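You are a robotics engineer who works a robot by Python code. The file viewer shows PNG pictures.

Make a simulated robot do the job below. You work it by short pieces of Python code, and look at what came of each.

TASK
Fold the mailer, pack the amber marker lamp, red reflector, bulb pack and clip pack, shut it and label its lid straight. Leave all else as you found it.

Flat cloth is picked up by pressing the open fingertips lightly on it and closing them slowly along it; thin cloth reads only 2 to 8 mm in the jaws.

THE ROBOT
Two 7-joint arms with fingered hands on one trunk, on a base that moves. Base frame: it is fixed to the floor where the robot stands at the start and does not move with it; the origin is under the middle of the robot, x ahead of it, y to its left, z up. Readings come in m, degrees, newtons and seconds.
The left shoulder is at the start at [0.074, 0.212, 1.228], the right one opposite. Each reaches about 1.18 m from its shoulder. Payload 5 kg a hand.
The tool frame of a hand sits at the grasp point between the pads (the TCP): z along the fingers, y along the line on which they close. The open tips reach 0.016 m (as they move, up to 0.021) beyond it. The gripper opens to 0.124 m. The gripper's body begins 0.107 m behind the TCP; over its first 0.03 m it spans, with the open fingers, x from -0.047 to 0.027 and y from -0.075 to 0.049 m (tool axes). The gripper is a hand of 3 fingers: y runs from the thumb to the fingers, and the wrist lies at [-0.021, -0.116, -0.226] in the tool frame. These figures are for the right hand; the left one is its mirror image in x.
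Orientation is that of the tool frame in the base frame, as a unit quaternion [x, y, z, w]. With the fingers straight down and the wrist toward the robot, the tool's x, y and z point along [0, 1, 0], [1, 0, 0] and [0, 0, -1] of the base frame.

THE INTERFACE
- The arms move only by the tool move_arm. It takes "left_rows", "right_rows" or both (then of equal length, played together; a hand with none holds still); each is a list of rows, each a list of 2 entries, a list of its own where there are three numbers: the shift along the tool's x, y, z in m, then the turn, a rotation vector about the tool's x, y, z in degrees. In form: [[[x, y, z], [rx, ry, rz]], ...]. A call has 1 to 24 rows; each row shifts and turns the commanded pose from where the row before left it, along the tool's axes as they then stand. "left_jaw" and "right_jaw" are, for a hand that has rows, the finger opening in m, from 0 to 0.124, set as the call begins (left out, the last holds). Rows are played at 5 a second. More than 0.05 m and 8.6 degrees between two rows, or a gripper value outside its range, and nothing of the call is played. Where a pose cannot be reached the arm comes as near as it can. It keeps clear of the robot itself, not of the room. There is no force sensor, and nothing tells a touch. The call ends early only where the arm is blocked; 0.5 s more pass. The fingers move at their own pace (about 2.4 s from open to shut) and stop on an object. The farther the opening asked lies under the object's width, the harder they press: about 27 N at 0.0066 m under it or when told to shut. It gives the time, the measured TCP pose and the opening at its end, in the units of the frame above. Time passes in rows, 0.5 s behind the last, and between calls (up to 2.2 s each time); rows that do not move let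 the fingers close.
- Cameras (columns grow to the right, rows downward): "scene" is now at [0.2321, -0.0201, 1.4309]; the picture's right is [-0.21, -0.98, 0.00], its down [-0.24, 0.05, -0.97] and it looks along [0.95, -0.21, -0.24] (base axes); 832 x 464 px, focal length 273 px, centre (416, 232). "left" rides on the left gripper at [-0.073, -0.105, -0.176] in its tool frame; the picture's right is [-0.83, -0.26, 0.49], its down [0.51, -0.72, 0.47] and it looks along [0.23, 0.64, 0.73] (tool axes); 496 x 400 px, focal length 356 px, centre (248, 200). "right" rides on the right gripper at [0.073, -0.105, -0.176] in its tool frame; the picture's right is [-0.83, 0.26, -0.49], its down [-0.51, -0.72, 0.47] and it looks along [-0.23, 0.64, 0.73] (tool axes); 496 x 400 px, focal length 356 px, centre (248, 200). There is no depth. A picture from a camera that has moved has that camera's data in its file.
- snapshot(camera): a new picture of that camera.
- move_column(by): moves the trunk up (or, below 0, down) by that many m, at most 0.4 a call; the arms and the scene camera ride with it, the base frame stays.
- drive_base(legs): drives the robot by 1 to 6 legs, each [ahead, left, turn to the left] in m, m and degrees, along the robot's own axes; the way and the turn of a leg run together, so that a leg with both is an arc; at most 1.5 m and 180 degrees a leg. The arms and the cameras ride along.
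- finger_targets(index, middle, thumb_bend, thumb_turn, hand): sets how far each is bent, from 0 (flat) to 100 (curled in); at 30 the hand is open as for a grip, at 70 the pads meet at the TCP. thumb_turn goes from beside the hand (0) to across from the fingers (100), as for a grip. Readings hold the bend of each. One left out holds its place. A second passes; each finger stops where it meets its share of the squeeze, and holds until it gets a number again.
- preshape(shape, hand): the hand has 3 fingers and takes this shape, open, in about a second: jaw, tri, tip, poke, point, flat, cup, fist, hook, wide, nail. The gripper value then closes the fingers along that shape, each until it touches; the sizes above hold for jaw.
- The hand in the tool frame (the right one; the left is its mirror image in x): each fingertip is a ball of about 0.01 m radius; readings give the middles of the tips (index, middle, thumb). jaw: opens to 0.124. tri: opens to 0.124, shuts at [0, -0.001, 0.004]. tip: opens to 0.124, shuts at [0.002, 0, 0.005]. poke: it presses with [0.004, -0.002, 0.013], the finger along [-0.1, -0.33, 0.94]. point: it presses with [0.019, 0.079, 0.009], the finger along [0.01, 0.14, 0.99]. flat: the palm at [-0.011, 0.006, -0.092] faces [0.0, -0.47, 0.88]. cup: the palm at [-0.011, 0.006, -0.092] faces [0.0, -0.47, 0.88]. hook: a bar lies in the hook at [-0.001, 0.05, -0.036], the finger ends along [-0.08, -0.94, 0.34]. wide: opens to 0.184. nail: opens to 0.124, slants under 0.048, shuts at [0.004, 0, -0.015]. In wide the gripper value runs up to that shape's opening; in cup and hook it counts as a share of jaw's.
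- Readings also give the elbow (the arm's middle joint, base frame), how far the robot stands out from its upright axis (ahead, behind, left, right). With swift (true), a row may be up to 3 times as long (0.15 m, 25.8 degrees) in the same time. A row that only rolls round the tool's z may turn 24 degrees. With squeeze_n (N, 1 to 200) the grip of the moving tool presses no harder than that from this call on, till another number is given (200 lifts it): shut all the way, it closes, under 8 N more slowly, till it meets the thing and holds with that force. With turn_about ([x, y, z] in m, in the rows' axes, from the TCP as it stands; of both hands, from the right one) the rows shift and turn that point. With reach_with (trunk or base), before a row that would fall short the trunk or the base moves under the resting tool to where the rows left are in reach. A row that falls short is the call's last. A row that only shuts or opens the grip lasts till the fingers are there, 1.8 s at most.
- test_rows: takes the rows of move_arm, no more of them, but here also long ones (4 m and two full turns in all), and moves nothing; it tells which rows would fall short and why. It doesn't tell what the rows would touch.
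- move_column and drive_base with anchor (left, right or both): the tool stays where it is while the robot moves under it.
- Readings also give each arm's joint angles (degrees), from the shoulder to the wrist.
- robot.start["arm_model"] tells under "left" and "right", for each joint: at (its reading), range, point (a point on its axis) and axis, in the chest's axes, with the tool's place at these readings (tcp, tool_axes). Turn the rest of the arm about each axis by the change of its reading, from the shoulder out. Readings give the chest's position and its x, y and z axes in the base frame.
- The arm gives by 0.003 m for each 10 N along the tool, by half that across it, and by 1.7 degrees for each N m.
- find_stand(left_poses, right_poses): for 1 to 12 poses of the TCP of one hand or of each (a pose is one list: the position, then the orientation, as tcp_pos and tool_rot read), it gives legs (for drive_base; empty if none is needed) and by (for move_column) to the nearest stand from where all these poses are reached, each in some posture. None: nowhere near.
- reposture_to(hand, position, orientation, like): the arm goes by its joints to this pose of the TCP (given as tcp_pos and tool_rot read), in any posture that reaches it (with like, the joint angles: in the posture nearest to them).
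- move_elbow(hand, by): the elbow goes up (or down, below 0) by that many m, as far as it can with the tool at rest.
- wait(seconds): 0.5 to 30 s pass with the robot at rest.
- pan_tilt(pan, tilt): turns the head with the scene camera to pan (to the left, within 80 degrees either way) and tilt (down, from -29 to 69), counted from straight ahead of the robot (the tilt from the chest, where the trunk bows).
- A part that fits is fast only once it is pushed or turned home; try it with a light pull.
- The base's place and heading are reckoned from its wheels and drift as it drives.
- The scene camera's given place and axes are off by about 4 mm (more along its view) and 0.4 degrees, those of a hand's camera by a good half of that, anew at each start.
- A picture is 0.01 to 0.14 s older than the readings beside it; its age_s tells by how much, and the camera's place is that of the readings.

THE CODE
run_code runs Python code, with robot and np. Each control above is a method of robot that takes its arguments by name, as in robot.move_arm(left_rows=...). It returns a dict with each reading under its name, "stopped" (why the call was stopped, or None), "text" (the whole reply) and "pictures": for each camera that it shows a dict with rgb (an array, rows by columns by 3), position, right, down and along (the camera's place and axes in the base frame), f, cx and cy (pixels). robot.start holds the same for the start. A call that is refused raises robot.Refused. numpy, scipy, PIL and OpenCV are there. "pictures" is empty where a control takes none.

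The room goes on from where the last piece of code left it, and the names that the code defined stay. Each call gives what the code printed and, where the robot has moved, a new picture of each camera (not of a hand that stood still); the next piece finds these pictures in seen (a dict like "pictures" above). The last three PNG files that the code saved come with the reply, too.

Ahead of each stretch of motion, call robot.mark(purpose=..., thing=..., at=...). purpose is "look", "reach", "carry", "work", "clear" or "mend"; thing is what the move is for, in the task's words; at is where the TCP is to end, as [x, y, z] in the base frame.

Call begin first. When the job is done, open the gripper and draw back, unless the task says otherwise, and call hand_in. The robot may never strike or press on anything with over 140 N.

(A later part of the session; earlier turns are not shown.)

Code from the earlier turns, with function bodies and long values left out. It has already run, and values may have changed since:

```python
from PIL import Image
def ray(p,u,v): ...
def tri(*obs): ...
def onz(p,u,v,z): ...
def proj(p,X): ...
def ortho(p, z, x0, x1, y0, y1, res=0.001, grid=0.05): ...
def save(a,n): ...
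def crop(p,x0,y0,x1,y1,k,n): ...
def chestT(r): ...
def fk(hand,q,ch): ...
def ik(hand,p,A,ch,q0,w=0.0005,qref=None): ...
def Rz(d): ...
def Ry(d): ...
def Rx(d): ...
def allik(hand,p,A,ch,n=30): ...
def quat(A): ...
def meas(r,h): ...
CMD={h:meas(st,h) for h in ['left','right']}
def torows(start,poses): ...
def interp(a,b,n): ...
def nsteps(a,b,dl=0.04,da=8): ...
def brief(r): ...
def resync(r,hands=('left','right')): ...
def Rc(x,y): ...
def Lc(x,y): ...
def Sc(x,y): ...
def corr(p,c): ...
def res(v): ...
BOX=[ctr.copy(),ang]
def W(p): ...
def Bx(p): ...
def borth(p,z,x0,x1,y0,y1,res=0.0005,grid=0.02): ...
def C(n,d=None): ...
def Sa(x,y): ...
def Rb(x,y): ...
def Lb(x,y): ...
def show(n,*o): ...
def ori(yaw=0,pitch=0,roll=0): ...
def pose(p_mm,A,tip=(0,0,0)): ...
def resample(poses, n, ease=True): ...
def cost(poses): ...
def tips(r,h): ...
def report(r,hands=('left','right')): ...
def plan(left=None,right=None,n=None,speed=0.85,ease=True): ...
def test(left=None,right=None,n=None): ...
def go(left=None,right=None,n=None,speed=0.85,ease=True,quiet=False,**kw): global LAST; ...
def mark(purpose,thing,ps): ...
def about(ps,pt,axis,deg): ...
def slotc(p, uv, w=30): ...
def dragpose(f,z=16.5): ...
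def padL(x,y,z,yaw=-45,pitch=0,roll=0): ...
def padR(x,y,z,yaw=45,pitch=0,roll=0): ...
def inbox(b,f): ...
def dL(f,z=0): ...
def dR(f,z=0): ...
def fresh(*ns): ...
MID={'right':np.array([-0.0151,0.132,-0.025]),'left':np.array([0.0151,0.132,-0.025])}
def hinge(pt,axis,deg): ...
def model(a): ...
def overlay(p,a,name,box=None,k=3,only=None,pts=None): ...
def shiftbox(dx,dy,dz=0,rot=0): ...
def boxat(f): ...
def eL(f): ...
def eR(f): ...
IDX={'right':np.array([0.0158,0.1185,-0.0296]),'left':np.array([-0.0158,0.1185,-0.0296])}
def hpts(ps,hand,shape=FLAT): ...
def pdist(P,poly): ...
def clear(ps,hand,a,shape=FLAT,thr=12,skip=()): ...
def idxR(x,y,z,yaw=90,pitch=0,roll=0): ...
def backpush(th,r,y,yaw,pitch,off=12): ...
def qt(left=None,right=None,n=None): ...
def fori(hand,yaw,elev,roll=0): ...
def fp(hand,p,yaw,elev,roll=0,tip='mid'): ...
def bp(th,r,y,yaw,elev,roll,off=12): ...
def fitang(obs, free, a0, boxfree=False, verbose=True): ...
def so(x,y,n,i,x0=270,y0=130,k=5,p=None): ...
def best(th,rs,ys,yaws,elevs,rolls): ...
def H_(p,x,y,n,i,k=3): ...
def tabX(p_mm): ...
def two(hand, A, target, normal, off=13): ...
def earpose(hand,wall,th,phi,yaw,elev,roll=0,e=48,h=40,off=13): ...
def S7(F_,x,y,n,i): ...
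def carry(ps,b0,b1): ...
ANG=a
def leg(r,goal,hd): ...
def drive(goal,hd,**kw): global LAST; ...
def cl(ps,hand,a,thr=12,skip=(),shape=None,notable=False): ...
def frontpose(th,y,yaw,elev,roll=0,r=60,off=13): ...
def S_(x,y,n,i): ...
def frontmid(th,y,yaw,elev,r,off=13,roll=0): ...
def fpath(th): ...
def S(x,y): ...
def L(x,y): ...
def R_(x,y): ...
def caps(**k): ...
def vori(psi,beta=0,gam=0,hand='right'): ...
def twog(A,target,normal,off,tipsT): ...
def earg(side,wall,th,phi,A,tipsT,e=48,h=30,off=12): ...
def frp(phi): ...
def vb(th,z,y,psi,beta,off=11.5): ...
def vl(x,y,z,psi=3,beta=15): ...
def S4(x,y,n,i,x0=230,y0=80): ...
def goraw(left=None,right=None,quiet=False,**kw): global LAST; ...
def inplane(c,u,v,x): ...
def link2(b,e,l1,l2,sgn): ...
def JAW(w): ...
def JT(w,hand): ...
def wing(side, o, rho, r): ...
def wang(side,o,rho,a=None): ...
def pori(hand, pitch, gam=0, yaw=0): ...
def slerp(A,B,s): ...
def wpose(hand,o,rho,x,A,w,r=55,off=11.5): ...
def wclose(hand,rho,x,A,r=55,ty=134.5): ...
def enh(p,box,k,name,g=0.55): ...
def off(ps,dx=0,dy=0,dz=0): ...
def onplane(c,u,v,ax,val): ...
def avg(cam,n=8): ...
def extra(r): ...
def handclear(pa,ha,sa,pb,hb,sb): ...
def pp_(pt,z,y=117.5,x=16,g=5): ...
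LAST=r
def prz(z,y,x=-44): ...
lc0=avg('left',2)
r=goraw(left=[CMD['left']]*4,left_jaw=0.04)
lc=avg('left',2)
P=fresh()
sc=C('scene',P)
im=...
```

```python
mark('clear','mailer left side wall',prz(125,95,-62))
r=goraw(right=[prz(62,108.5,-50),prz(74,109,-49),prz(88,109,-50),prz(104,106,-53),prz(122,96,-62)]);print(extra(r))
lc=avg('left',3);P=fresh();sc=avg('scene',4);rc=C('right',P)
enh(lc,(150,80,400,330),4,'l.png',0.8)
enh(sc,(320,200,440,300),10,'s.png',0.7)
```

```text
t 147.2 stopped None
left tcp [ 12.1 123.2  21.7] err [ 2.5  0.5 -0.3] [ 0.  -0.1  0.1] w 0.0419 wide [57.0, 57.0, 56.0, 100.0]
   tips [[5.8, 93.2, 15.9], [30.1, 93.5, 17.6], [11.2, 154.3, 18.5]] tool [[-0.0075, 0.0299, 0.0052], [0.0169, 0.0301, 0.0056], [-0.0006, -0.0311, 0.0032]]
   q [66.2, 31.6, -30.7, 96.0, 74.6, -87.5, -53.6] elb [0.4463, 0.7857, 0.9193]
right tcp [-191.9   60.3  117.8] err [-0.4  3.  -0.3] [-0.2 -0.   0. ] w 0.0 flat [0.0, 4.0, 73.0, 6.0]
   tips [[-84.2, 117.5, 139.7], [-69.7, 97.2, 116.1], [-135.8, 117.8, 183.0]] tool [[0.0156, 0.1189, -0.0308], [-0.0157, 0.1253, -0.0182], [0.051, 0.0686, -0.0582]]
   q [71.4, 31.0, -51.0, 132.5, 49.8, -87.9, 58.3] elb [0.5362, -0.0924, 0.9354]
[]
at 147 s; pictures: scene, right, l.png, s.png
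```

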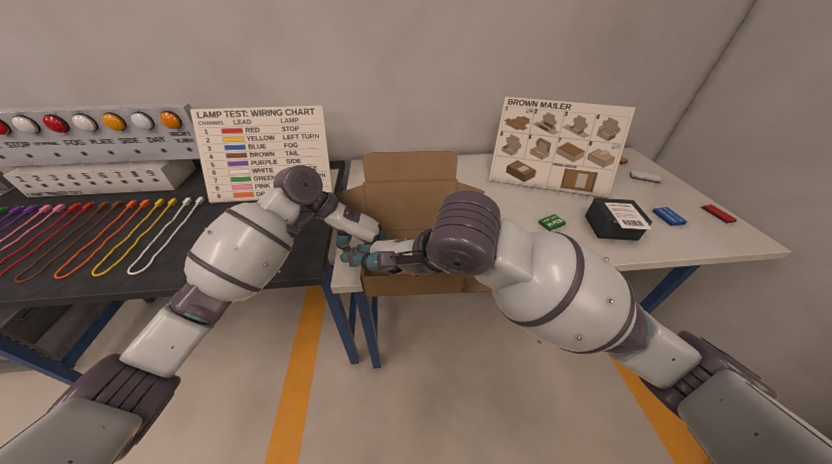

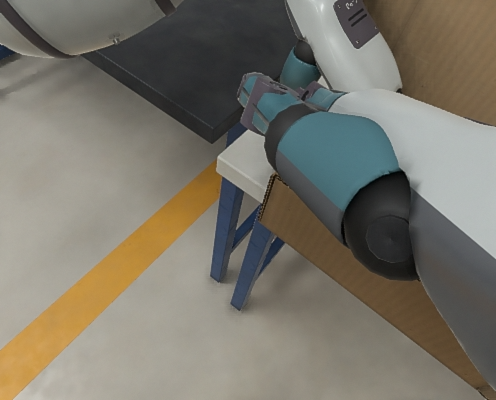

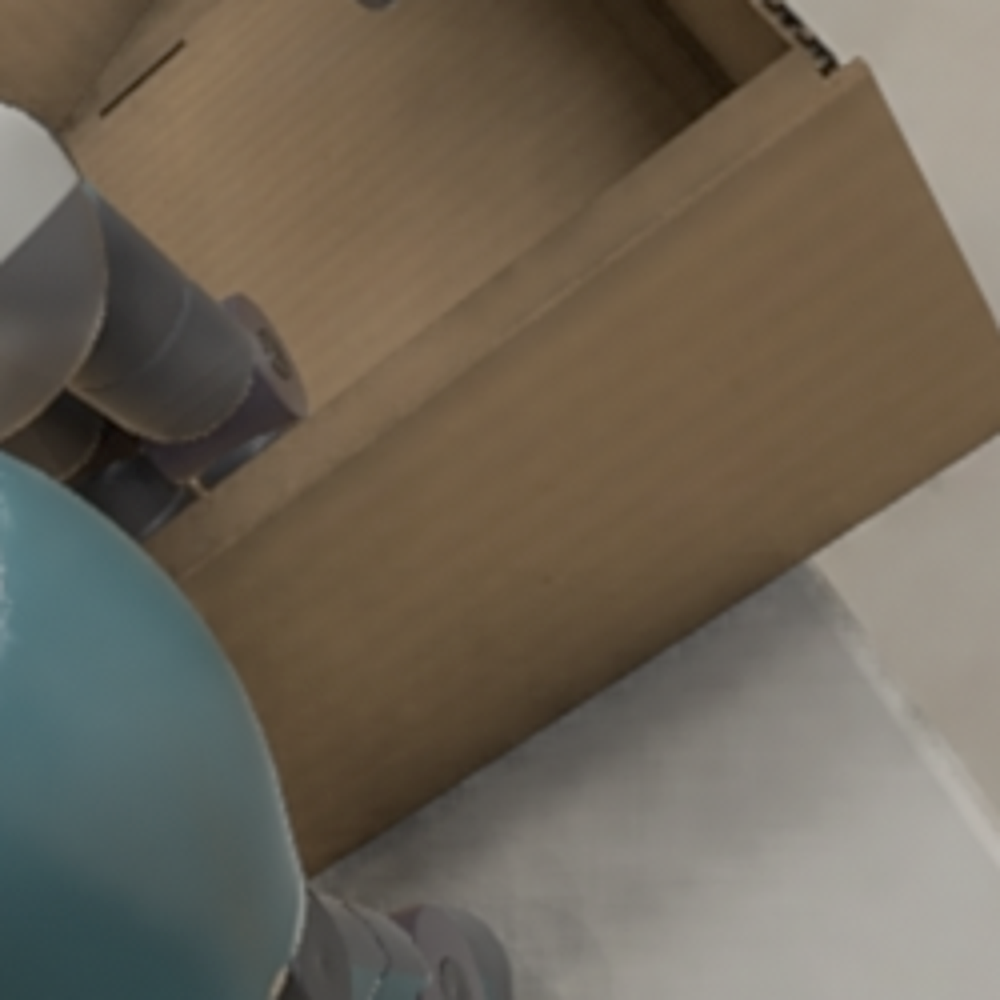

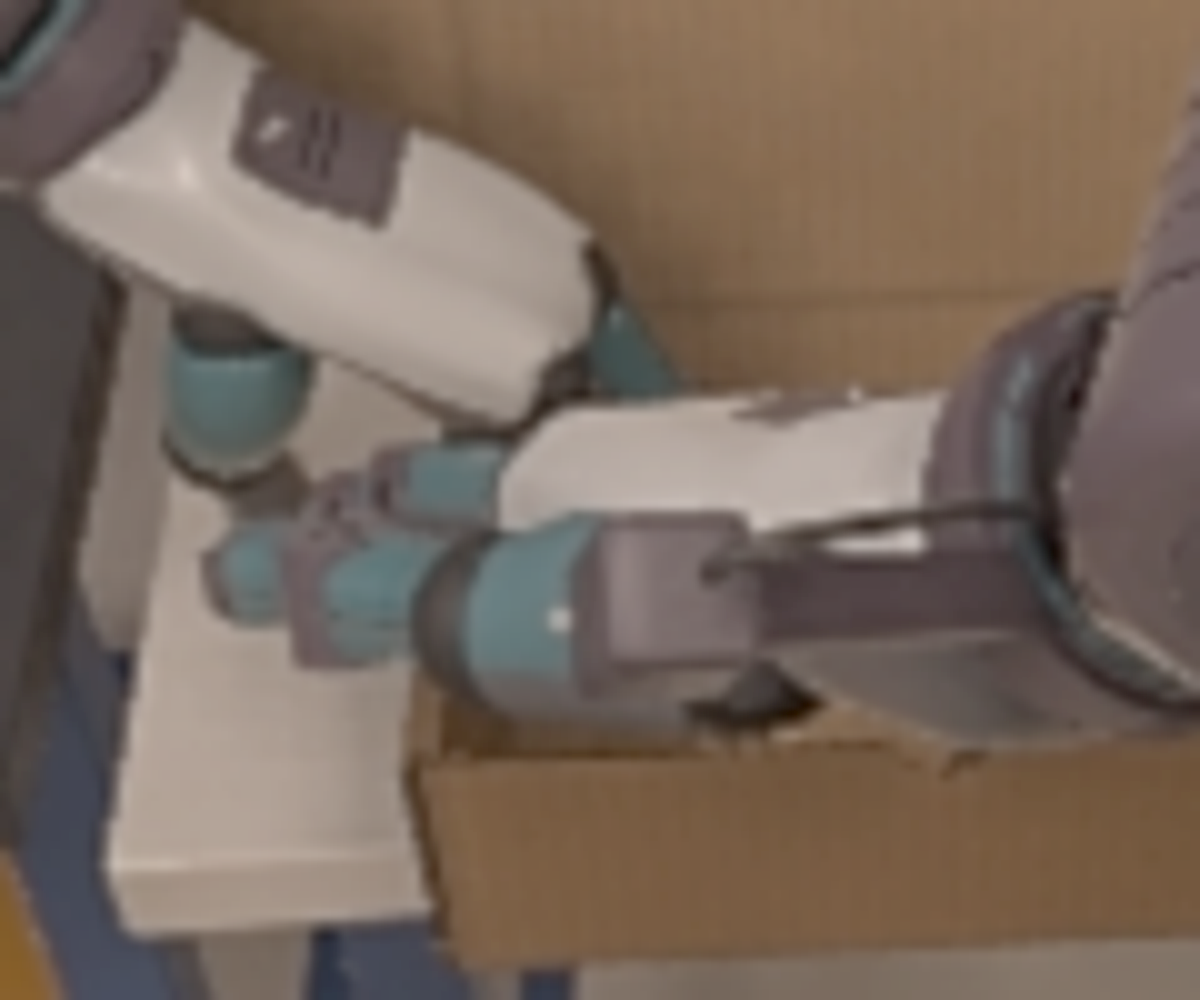

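```python
free=pose([-135,-165,105],vori(2,22))
rp=[fp('right',[-85,10,150],32,-22,-50),free]
print(qt(right=rp))
mark('reach','mailer right side wall',pose([-62,-262,-20],vori(-25,0),JT(60,'right')[0]))
r=go(right=rp,n=9,quiet=True)
r=robot.preshape(shape='jaw',hand='right');LAST=r;report(r)
rc=avg('right',4);sc=avg('scene',3);lc=avg('left',2)
overlay(sc,ANG,'s.png',(230,80,600,330),4)
enh(rc,(40,130,280,330),6,'r.png',0.55)
```

```text
(10, 'ok')
t 150.4 stopped None
left tcp [ 11.7 123.3  20.9] err [ 2.1  0.5 -1.1] [ 0.  -0.1  0.1] w 0.0417 wide [57.0, 57.0, 56.0, 100.0]
   tips [[5.4, 93.2, 15.1], [29.7, 93.5, 16.8], [10.8, 154.4, 17.7]] tool [[-0.0075, 0.0299, 0.0052], [0.0169, 0.0301, 0.0056], [-0.0006, -0.0311, 0.0032]]
   q [66.2, 31.6, -30.7, 95.9, 74.6, -87.4, -53.6] elb [0.4463, 0.7857, 0.9193]
right tcp [-136.6 -161.1  105.6] err [-1.6  3.9  0.6] [-0.3 -0.3 -0.2] w 0.1179 jaw [29.0, 27.0, 32.0, 88.0]
   tips [[-62.9, -153.2, 113.7], [-58.3, -160.8, 91.2], [-199.8, -153.7, 113.2]] tool [[0.0093, 0.0739, 0.0022], [-0.0145, 0.0782, 0.0036], [0.0109, -0.0629, 0.0057]]
   q [26.0, 61.3, -16.6, 126.2, 88.3, -24.4, 42.1] elb [0.2697, -0.3037, 0.9887]
at 150 s; pictures: scene, right, s.png, r.png
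```

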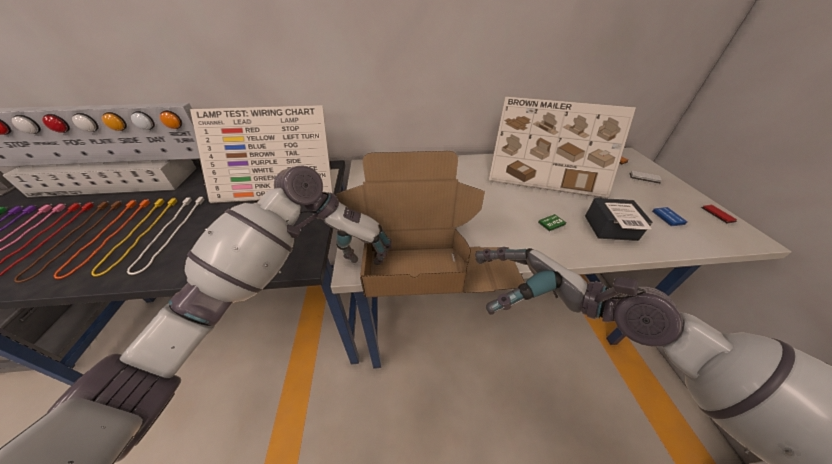

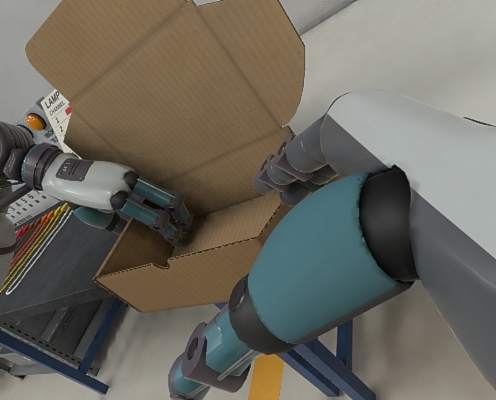

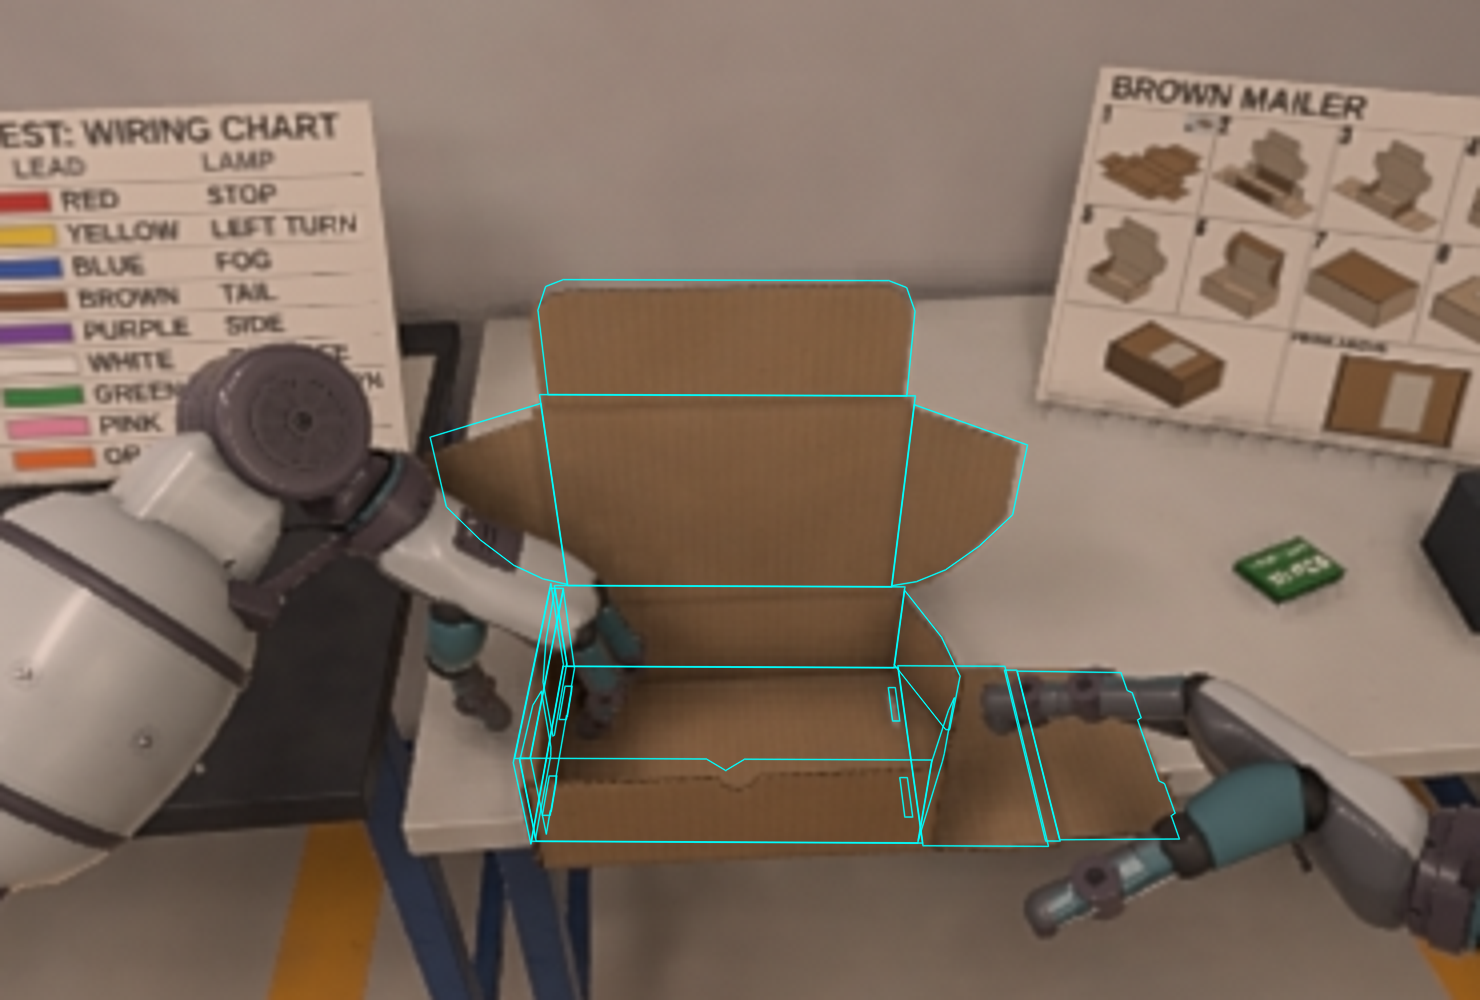

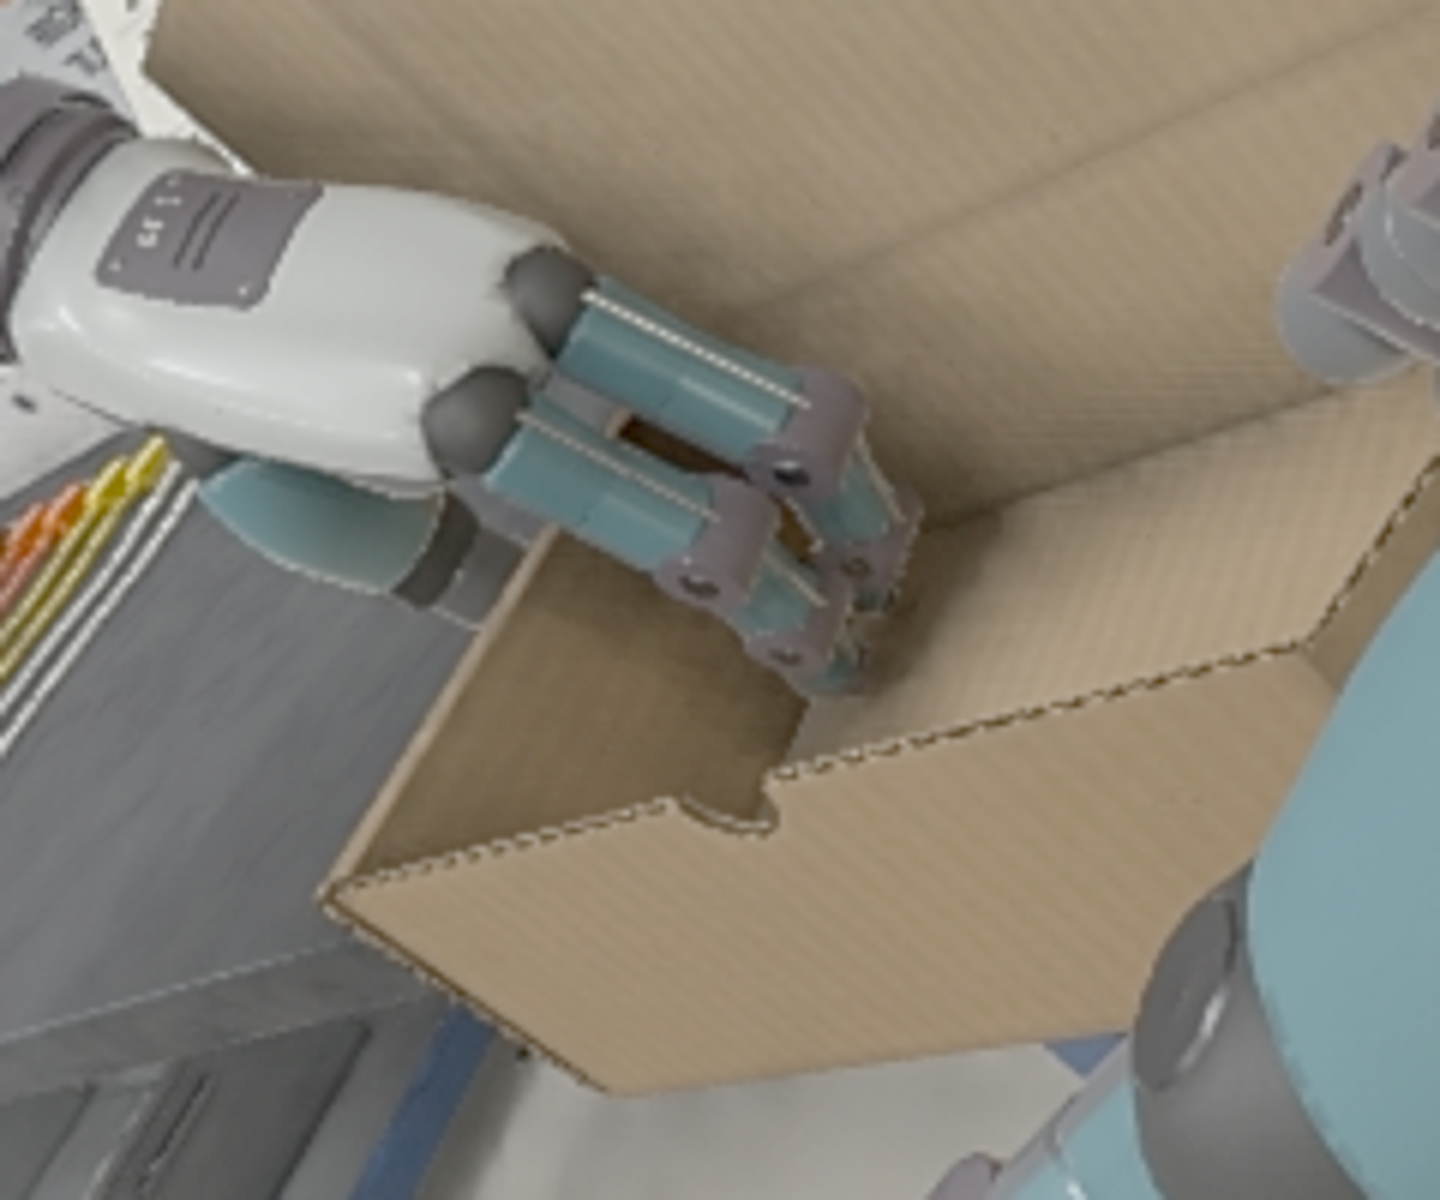

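```python
def R6(x,y,n,i): return (rc,40+x/6,130+y/6,n,i)
obs=[R6(612,1094,'front',0),R6(335,890,'front',1),R6(1305,648,'front',5),R6(675,802,'front',2),R6(775,775,'front',4),
     S4(545,866,'front',0),S4(935,850,'front',6),S4(1058,846,'oR',1),S4(1112,668,'iR',10),S4(1010,666,'oR',2),S4(940,767,'front',5),S4(535,783,'front',1),S4(553,291,'tuck',3),S4(893,286,'tuck',4)]
a2,b2=fitang(obs,['back','front'],ANG,True)
BOX[:]=b2;ANG.update(back=a2['back'],front=a2['front'])
overlay(rc,ANG,'r.png',None,3);overlay(lc,ANG,'l.png',None,2);overlay(sc,ANG,'s.png',(300,130,560,310),5)
print(BOX,[round(tabX(W(np.array([-40,y,0])/1000))[0]*1000) if False else None for y in (0,)])
for uv in ((335,285.5),(355,285),(540,274),(600,269.5),(700,261)): print((Bx(onz(sc,*uv,0.8185))*1000).round())
```

```text
{'back': np.float64(90.8), 'front': np.float64(91.0), 'dx': np.float64(-13.1), 'dy': np.float64(-3.4), 'rot': np.float64(3.3)} res [ 1.4 -0.  -0.3 -0.2  0.1 -0.8  1.1 -0.2 -1.2  0.6 -0.2  0.4 -1.1  0.2  0.7  0.5  1.4  0.3 -1.8  0.3  1.5  0.2 -1.9  0.5  1.1  0.6 -1.3 -0. ]
[array([0.82035803, 0.37097639, 0.82048828]), np.float64(7.23213242759228)] [None]
[-37. 201.  -2.]
[-38. 150.  -2.]
[ -27. -334.   -2.]
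[ -21. -502.   -2.]
[  -5. -796.   -2.]
at 150 s; pictures: r.png, l.png, s.png
```

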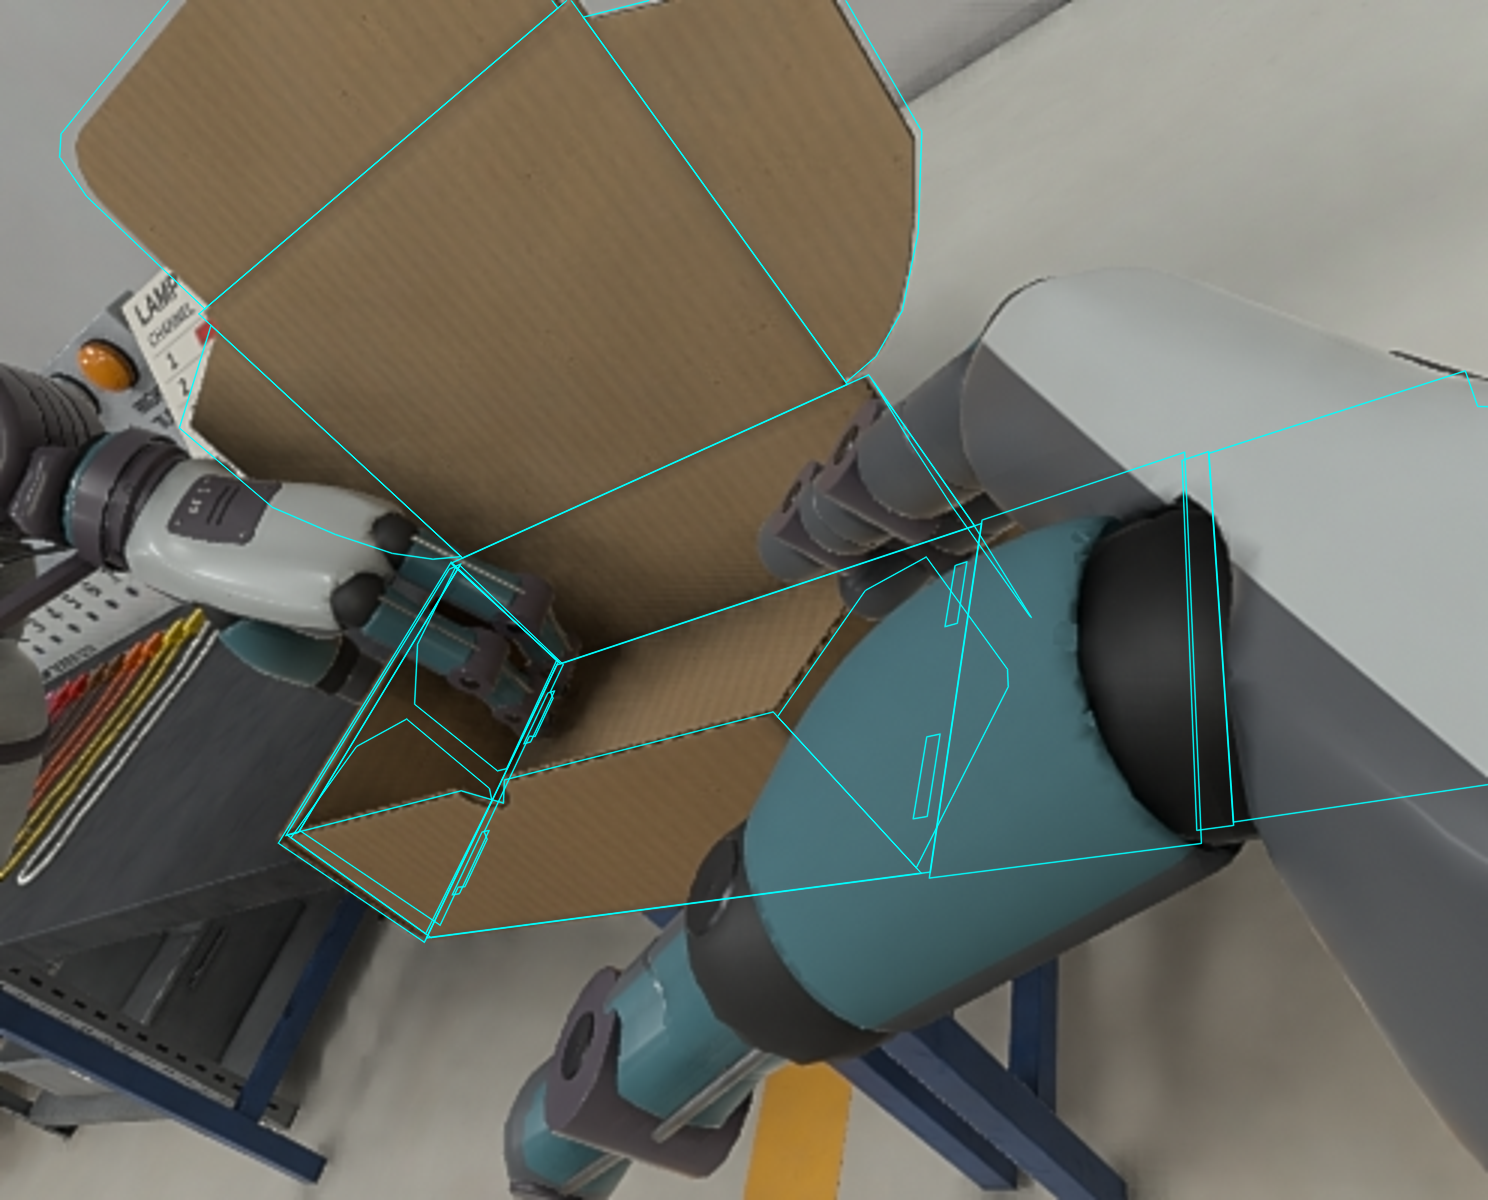

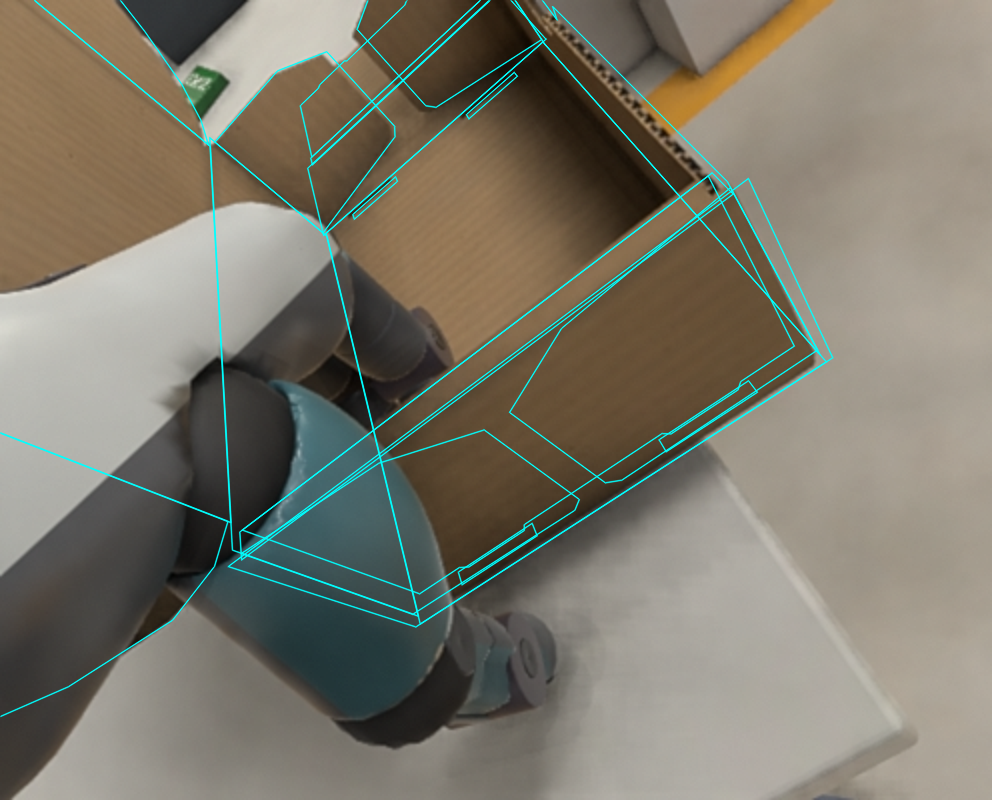

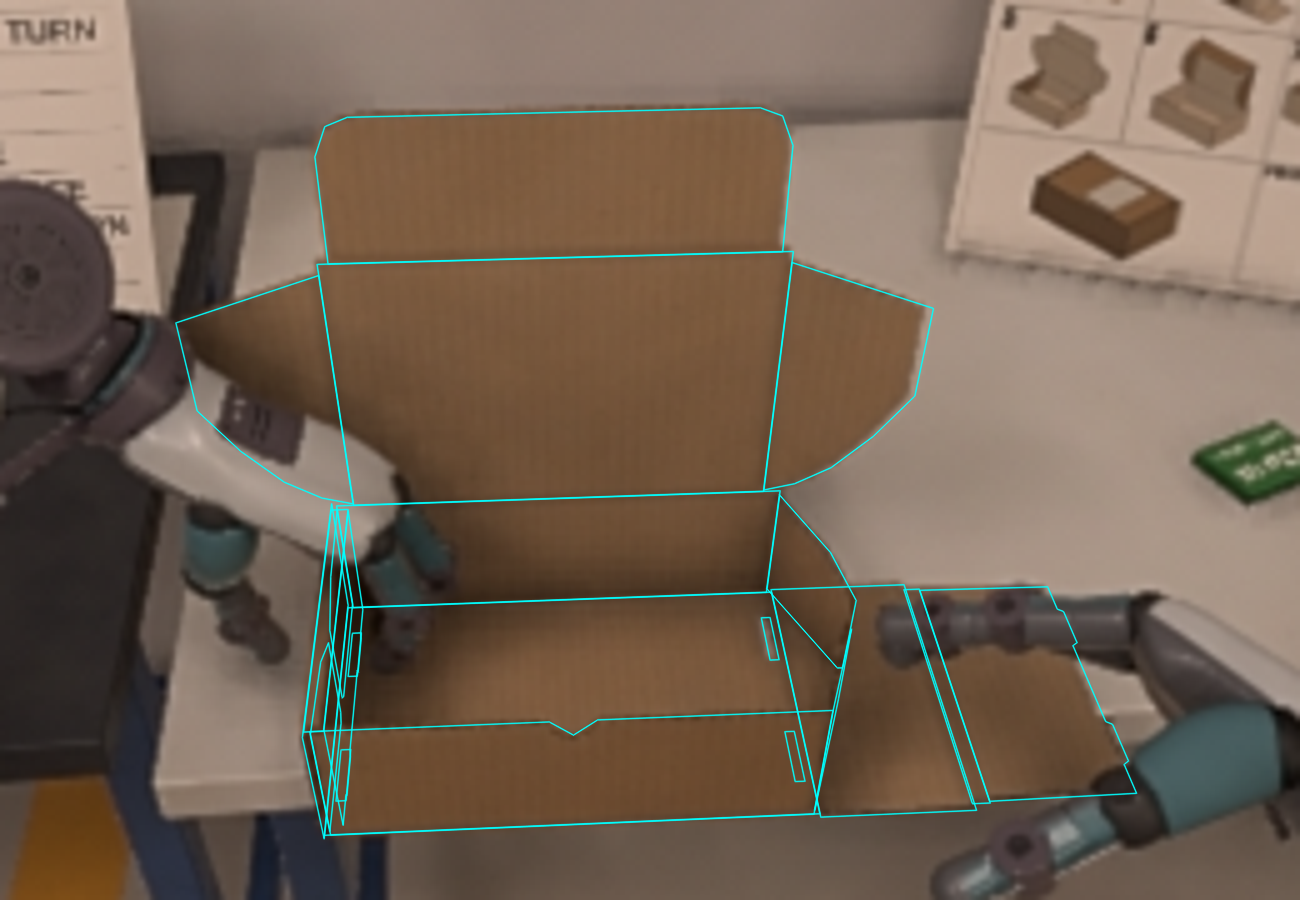

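```python
EDGE=-32
MC=(MID['left']+IDX['left'])/2
def earhold(y,z,yaw=-68,el=-24,ro=0): return pose([0,y,z],fori('left',yaw,el,ro),MC)
for yaw,el,ro in ((-66,-24,0),(-70,-24,8),(-72,-24,12),(-72,-28,14),(-72,-20,10)):
    p=earhold(-147,75,yaw,el,ro)
    print(yaw,el,ro,[(Bx(p[0]+p[1]@t['left'])*1000).round(1).tolist() for t in (IDX,MID)],cl(off(p,0,0,-8),'left',ANG,skip=('eFR','eBR')),cl(off(p,0,41,-8),'left',ANG,skip=('eFR','eBR')))
```

```text
-66 -24 0 [[-16.9, -147.0, 76.8], [16.9, -147.0, 73.2]] [(4, 'thumb', 'front')] [(4, 'thumb', 'front')]
-70 -24 8 [[-16.9, -144.9, 74.9], [16.9, -149.1, 75.1]] [(-1, 'thumb', 'front')] [(-1, 'thumb', 'front')]
-72 -24 12 [[-16.7, -143.8, 73.9], [16.7, -150.2, 76.1]] [(-1, 'thumb', 'front')] [(-1, 'thumb', 'front')]
-72 -28 14 [[-16.6, -143.5, 74.0], [16.6, -150.5, 76.0]] [(1, 'thumb', 'front')] [(1, 'thumb', 'front')]
-72 -20 10 [[-16.7, -144.1, 73.8], [16.7, -149.9, 76.2]] [(-3, 'thumb', 'front')] [(-3, 'thumb', 'front')]
at 150 s; pictures: none, as the robot has not moved
```

```python
def earhold(y,z): return pose([0,y,z],fori('left',-67,-28,0),MC)
print(cl(off(earhold(-147,75),0,0,-8),'left',ANG,skip=('eFR','eBR')),[(Bx(earhold(-147,75)[0]+earhold(-147,75)[1]@t['left'])*1000).round(1).tolist() for t in (IDX,MID)])
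c=CMD['left'];print((Bx(c[0])*1000).round())
l1=[pose([16,121,40],c[1]),pose([4,119,85],slerp(c[1],earhold(0,0)[1],.15)),pose([-20,112,125],slerp(c[1],earhold(0,0)[1],.5)),pose([-45,85,150],slerp(c[1],earhold(0,0)[1],.9))]
for p in resample([c]+l1,6): print(cl(p,'left',ANG,shape=JAW(42),thr=10))
print('flat',cl(l1[-1],'left',ANG,thr=25))
h='right';w=60;I_=JT(w,h)[0];A0=vori(-25,0)
ra=[pose([-95,-225,70],vori(-12,12),I_),pose([-122,-260,25],vori(-22,3),I_),pose([-120,-262,-12],A0,I_),pose([-98,-262,-23],A0,I_),pose([-60,-262,-21],A0,I_)]
for p in resample([CMD['right']]+ra,8): print(cl(p,'right',ANG,shape=JAW(w),thr=10))
l2=[earhold(-100,118),earhold(-144,96),earhold(-147,84)]
print(qt(left=l1+l2),qt(right=ra))
```

```text
[(8, 'thumb', 'front')] [[-16.9, -146.8, 77.3], [16.9, -147.2, 72.7]]
[ 30. 125.  22.]
[]
[]
[]
[]
[]
[]
flat []
[]
[]
[]
[]
[]
[]
[(10, 'idx1', 'iR'), (10, 'idx2', 'iR')]
[(8, 'idx1', 'iR'), (8, 'idx2', 'iR')]
(9, 'ok') (8, 'ok')
at 150 s; pictures: scene
```

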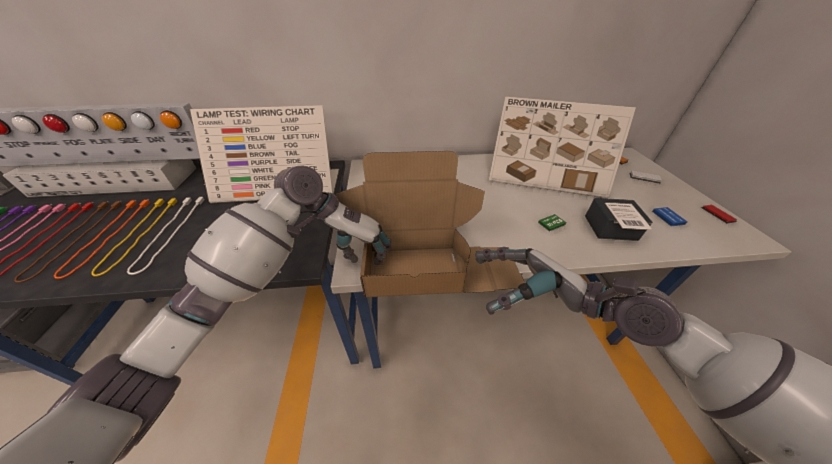

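```python
mark('clear','mailer left side wall',l1[-1])
r=go(left=l1,n=6,quiet=True)
r=robot.preshape(shape='flat',hand='left');LAST=r
mark('reach','mailer right ears',l2[-1])
r=go(left=l2,right=ra,n=9,right_jaw=0.06)
P=fresh();sc=C('scene',P);lc=C('left',P);rc=C('right',P)
T=tips(LAST,'left')
overlay(rc,ANG,'r.png',None,3,pts=T[:2]);overlay(sc,ANG,'s.png',(300,130,560,330),5,pts=T[:2])
```

```text
rows 9
t 156.1 stopped None
left tcp [-46.2 -32.   53.6] err [ 2.4 -0.4 -2.9] [ 0.1  0.  -0. ] w 0.1193 flat [0.0, 0.0, 32.0, 0.0]
   tips [[-14.6, -146.9, 83.5], [18.3, -146.5, 77.8], [-66.9, -116.8, 111.2]] tool [[-0.0159, 0.1181, -0.0299], [0.0145, 0.1306, -0.0242], [-0.0523, 0.0699, -0.0576]]
   q [64.6, 22.8, -37.8, 112.0, 53.4, -86.0, -9.8] elb [0.4643, 0.7165, 0.8818]
right tcp [ -98.6 -247.8  -27.9] err [-0.6  1.1  1.6] [-0.3  0.1  0. ] w 0.0595 jaw [51.0, 51.0, 50.0, 100.0]
   tips [[-61.3, -259.8, -19.3], [-60.8, -259.4, -44.1], [-134.5, -227.3, -28.0]] tool [[0.0086, 0.0389, 0.0052], [-0.0162, 0.0392, 0.0057], [-0.0001, -0.0412, 0.0032]]
   q [10.2, 26.0, 4.1, 107.1, 117.3, -26.9, -1.5] elb [0.1331, -0.1135, 0.8115]
at 156 s; pictures: scene, right, left, r.png, s.png
```

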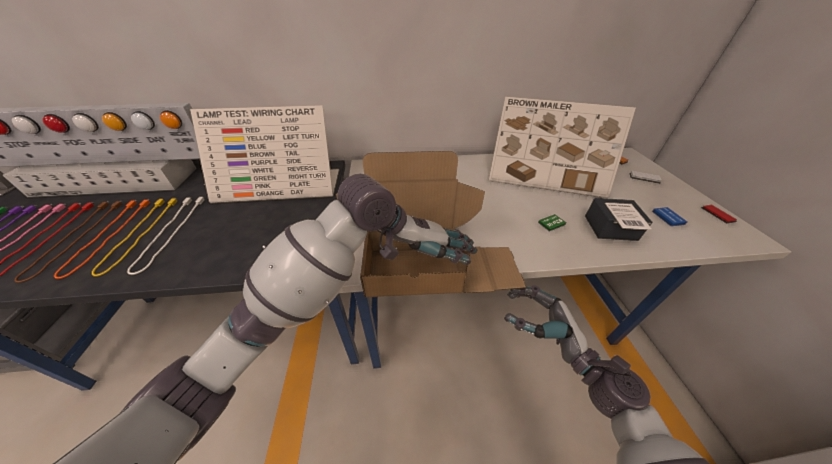

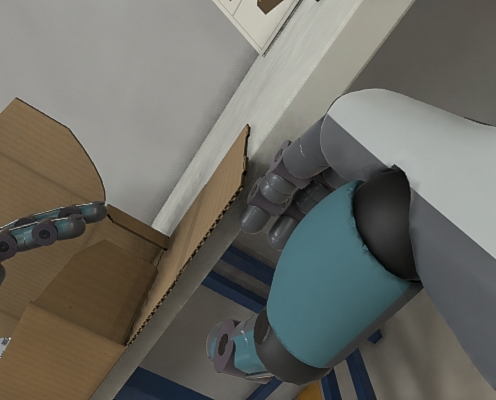

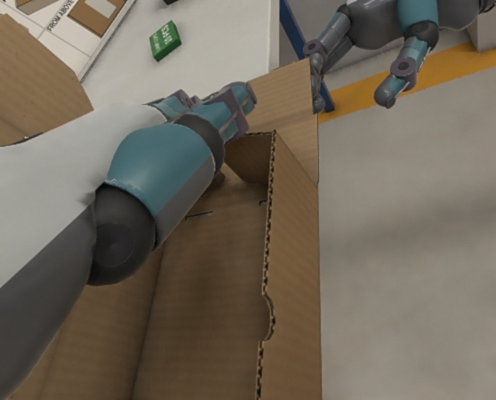

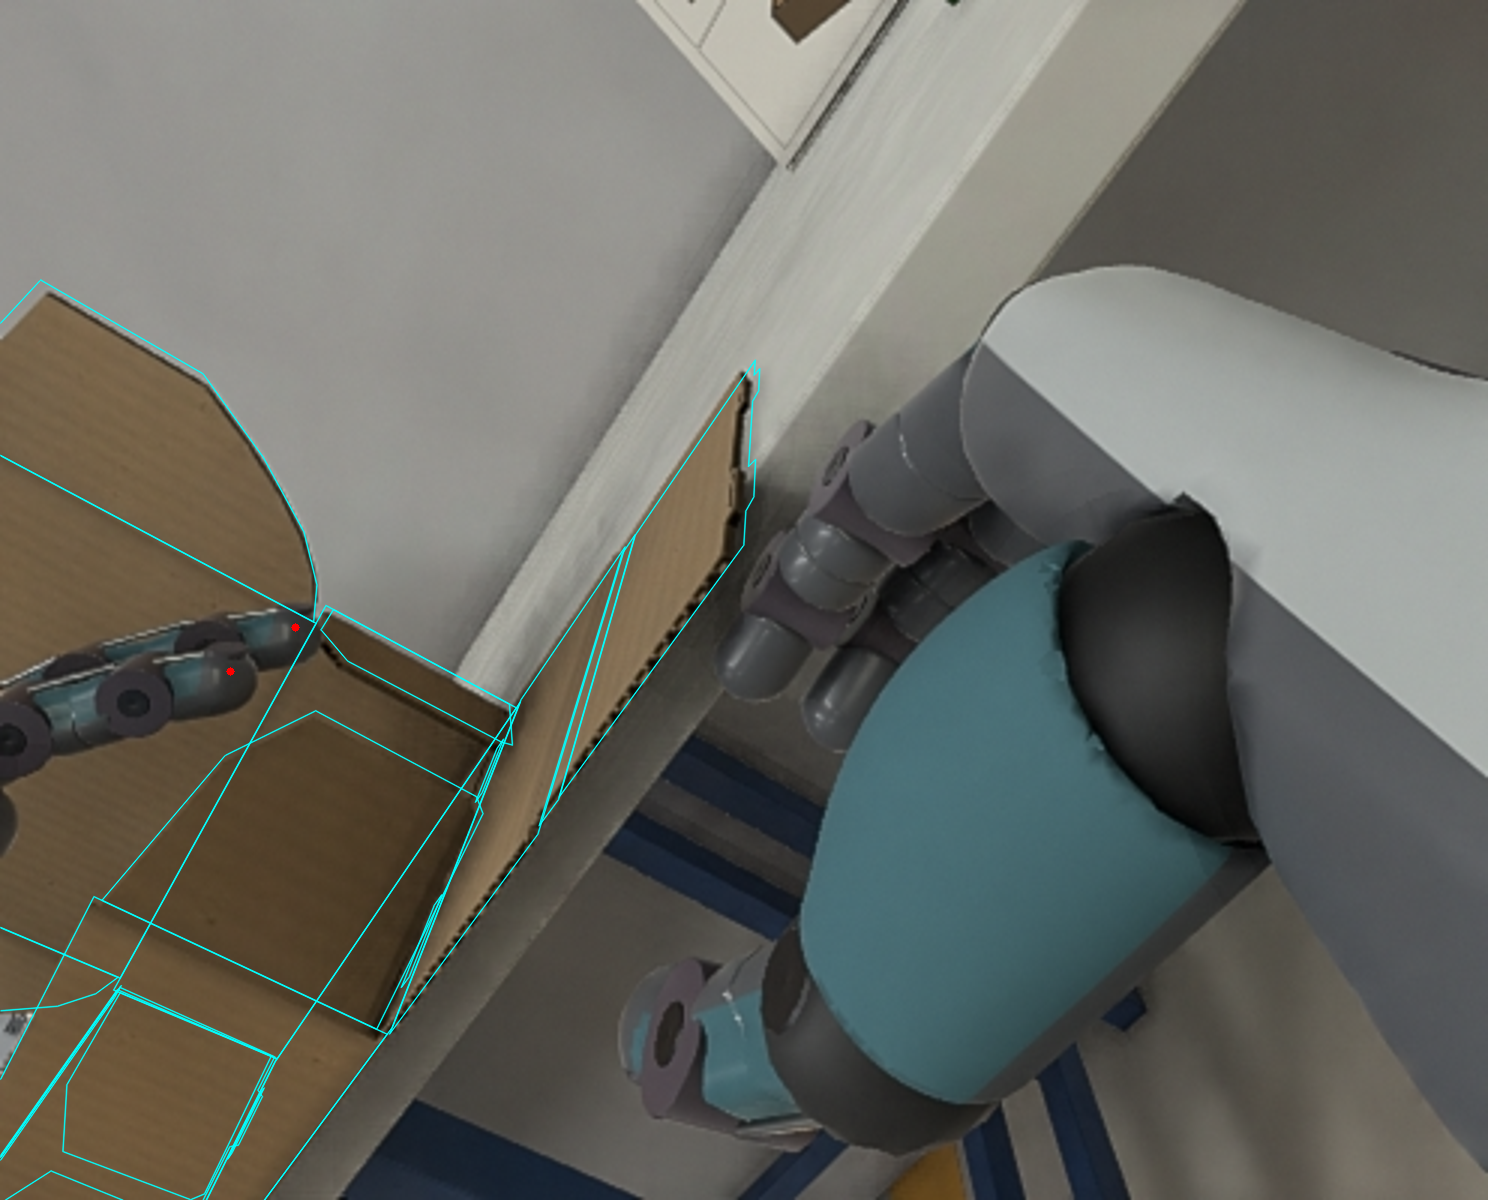

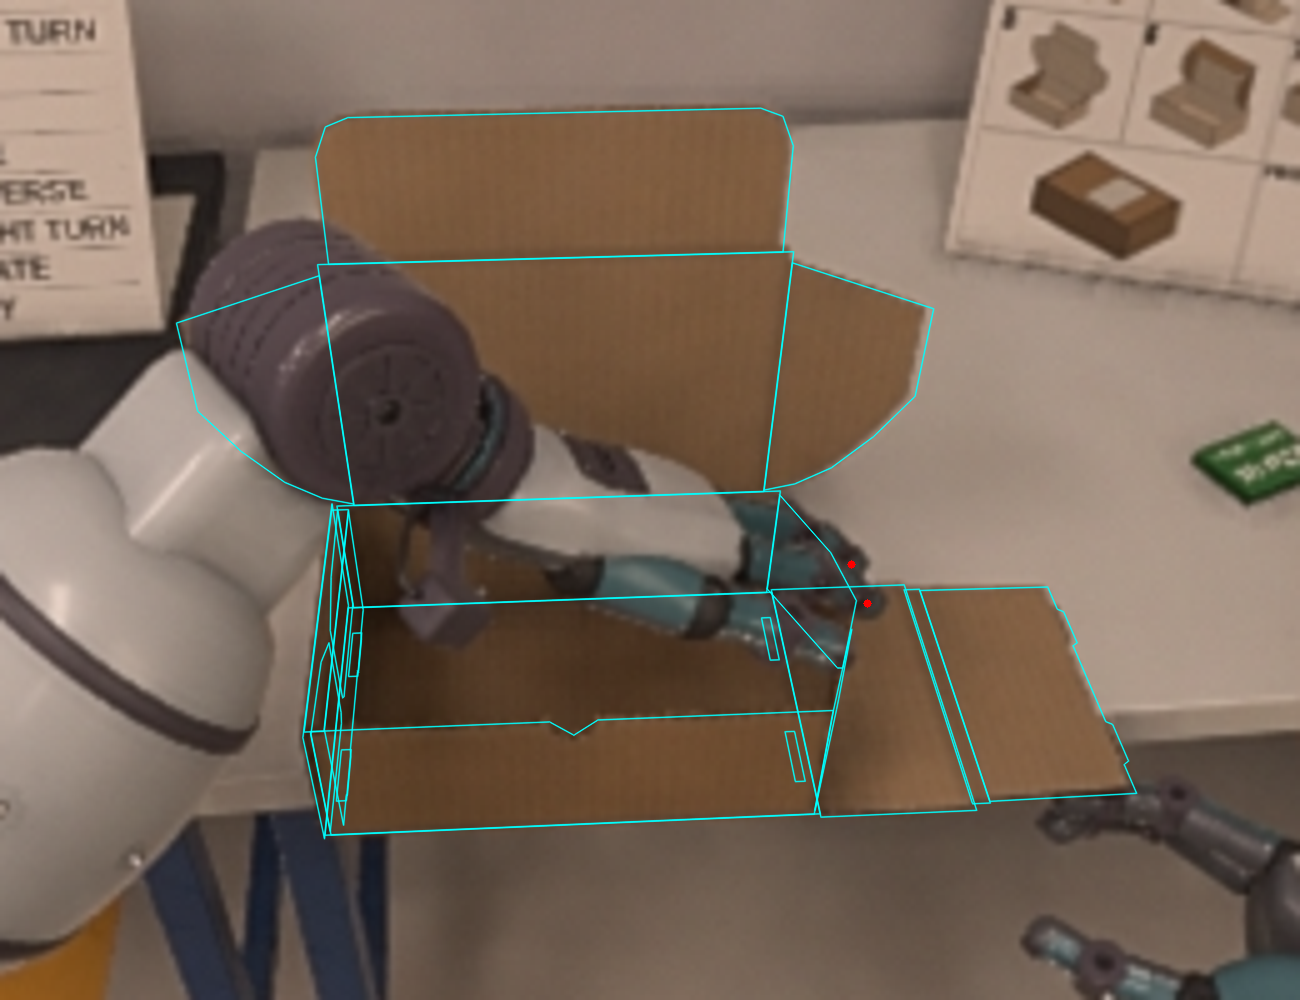

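```python
def earhold(y,z): return pose([-2,y,z],fori('left',-67,-28,0),MC)
mark('work','mailer right ears',earhold(-104,66))
r=goraw(left=[earhold(-148,77),earhold(-147,70),earhold(-145,66),earhold(-139,66),earhold(-131,66),earhold(-122,66),earhold(-113,66),earhold(-106,66),earhold(-103,66)])
P=fresh();sc=C('scene',P);lc=C('left',P);rc=C('right',P)
T=tips(LAST,'left');a=dict(ANG);a.update(eFR=108,eBR=103)
overlay(rc,a,'r.png',(0,100,300,400),4,pts=T[:2]);overlay(sc,a,'s.png',(300,130,560,330),5,pts=T[:2]);overlay(lc,a,'l.png',None,2)
```

```text
t 158.4 stopped None
left tcp [-49.6  12.5  39.1] err [1.  0.1 0.6] [-0. -0. -0.] w 0.0 flat [0.0, 0.0, 32.0, 0.0]
   tips [[-18.0, -103.9, 69.5], [14.9, -102.0, 63.6], [-70.4, -72.2, 96.9]] tool [[-0.0165, 0.1195, -0.0301], [0.0145, 0.1306, -0.0242], [-0.0523, 0.0699, -0.0576]]
   q [61.7, 27.2, -35.5, 113.3, 55.9, -84.2, -12.7] elb [0.4313, 0.7521, 0.8835]
right tcp [ -98.7 -247.9  -27.9] err [-0.6  1.   1.6] [-0.3  0.1  0. ] w 0.0595 jaw [51.0, 51.0, 50.0, 100.0]
   tips [[-61.3, -259.9, -19.3], [-60.8, -259.5, -44.1], [-134.5, -227.4, -28.0]] tool [[0.0086, 0.0389, 0.0052], [-0.0162, 0.0392, 0.0057], [-0.0001, -0.0412, 0.0032]]
   q [10.2, 26.0, 4.1, 107.1, 117.3, -26.9, -1.5] elb [0.1331, -0.1135, 0.8115]
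at 158 s; pictures: scene, left, r.png, s.png, l.png
```

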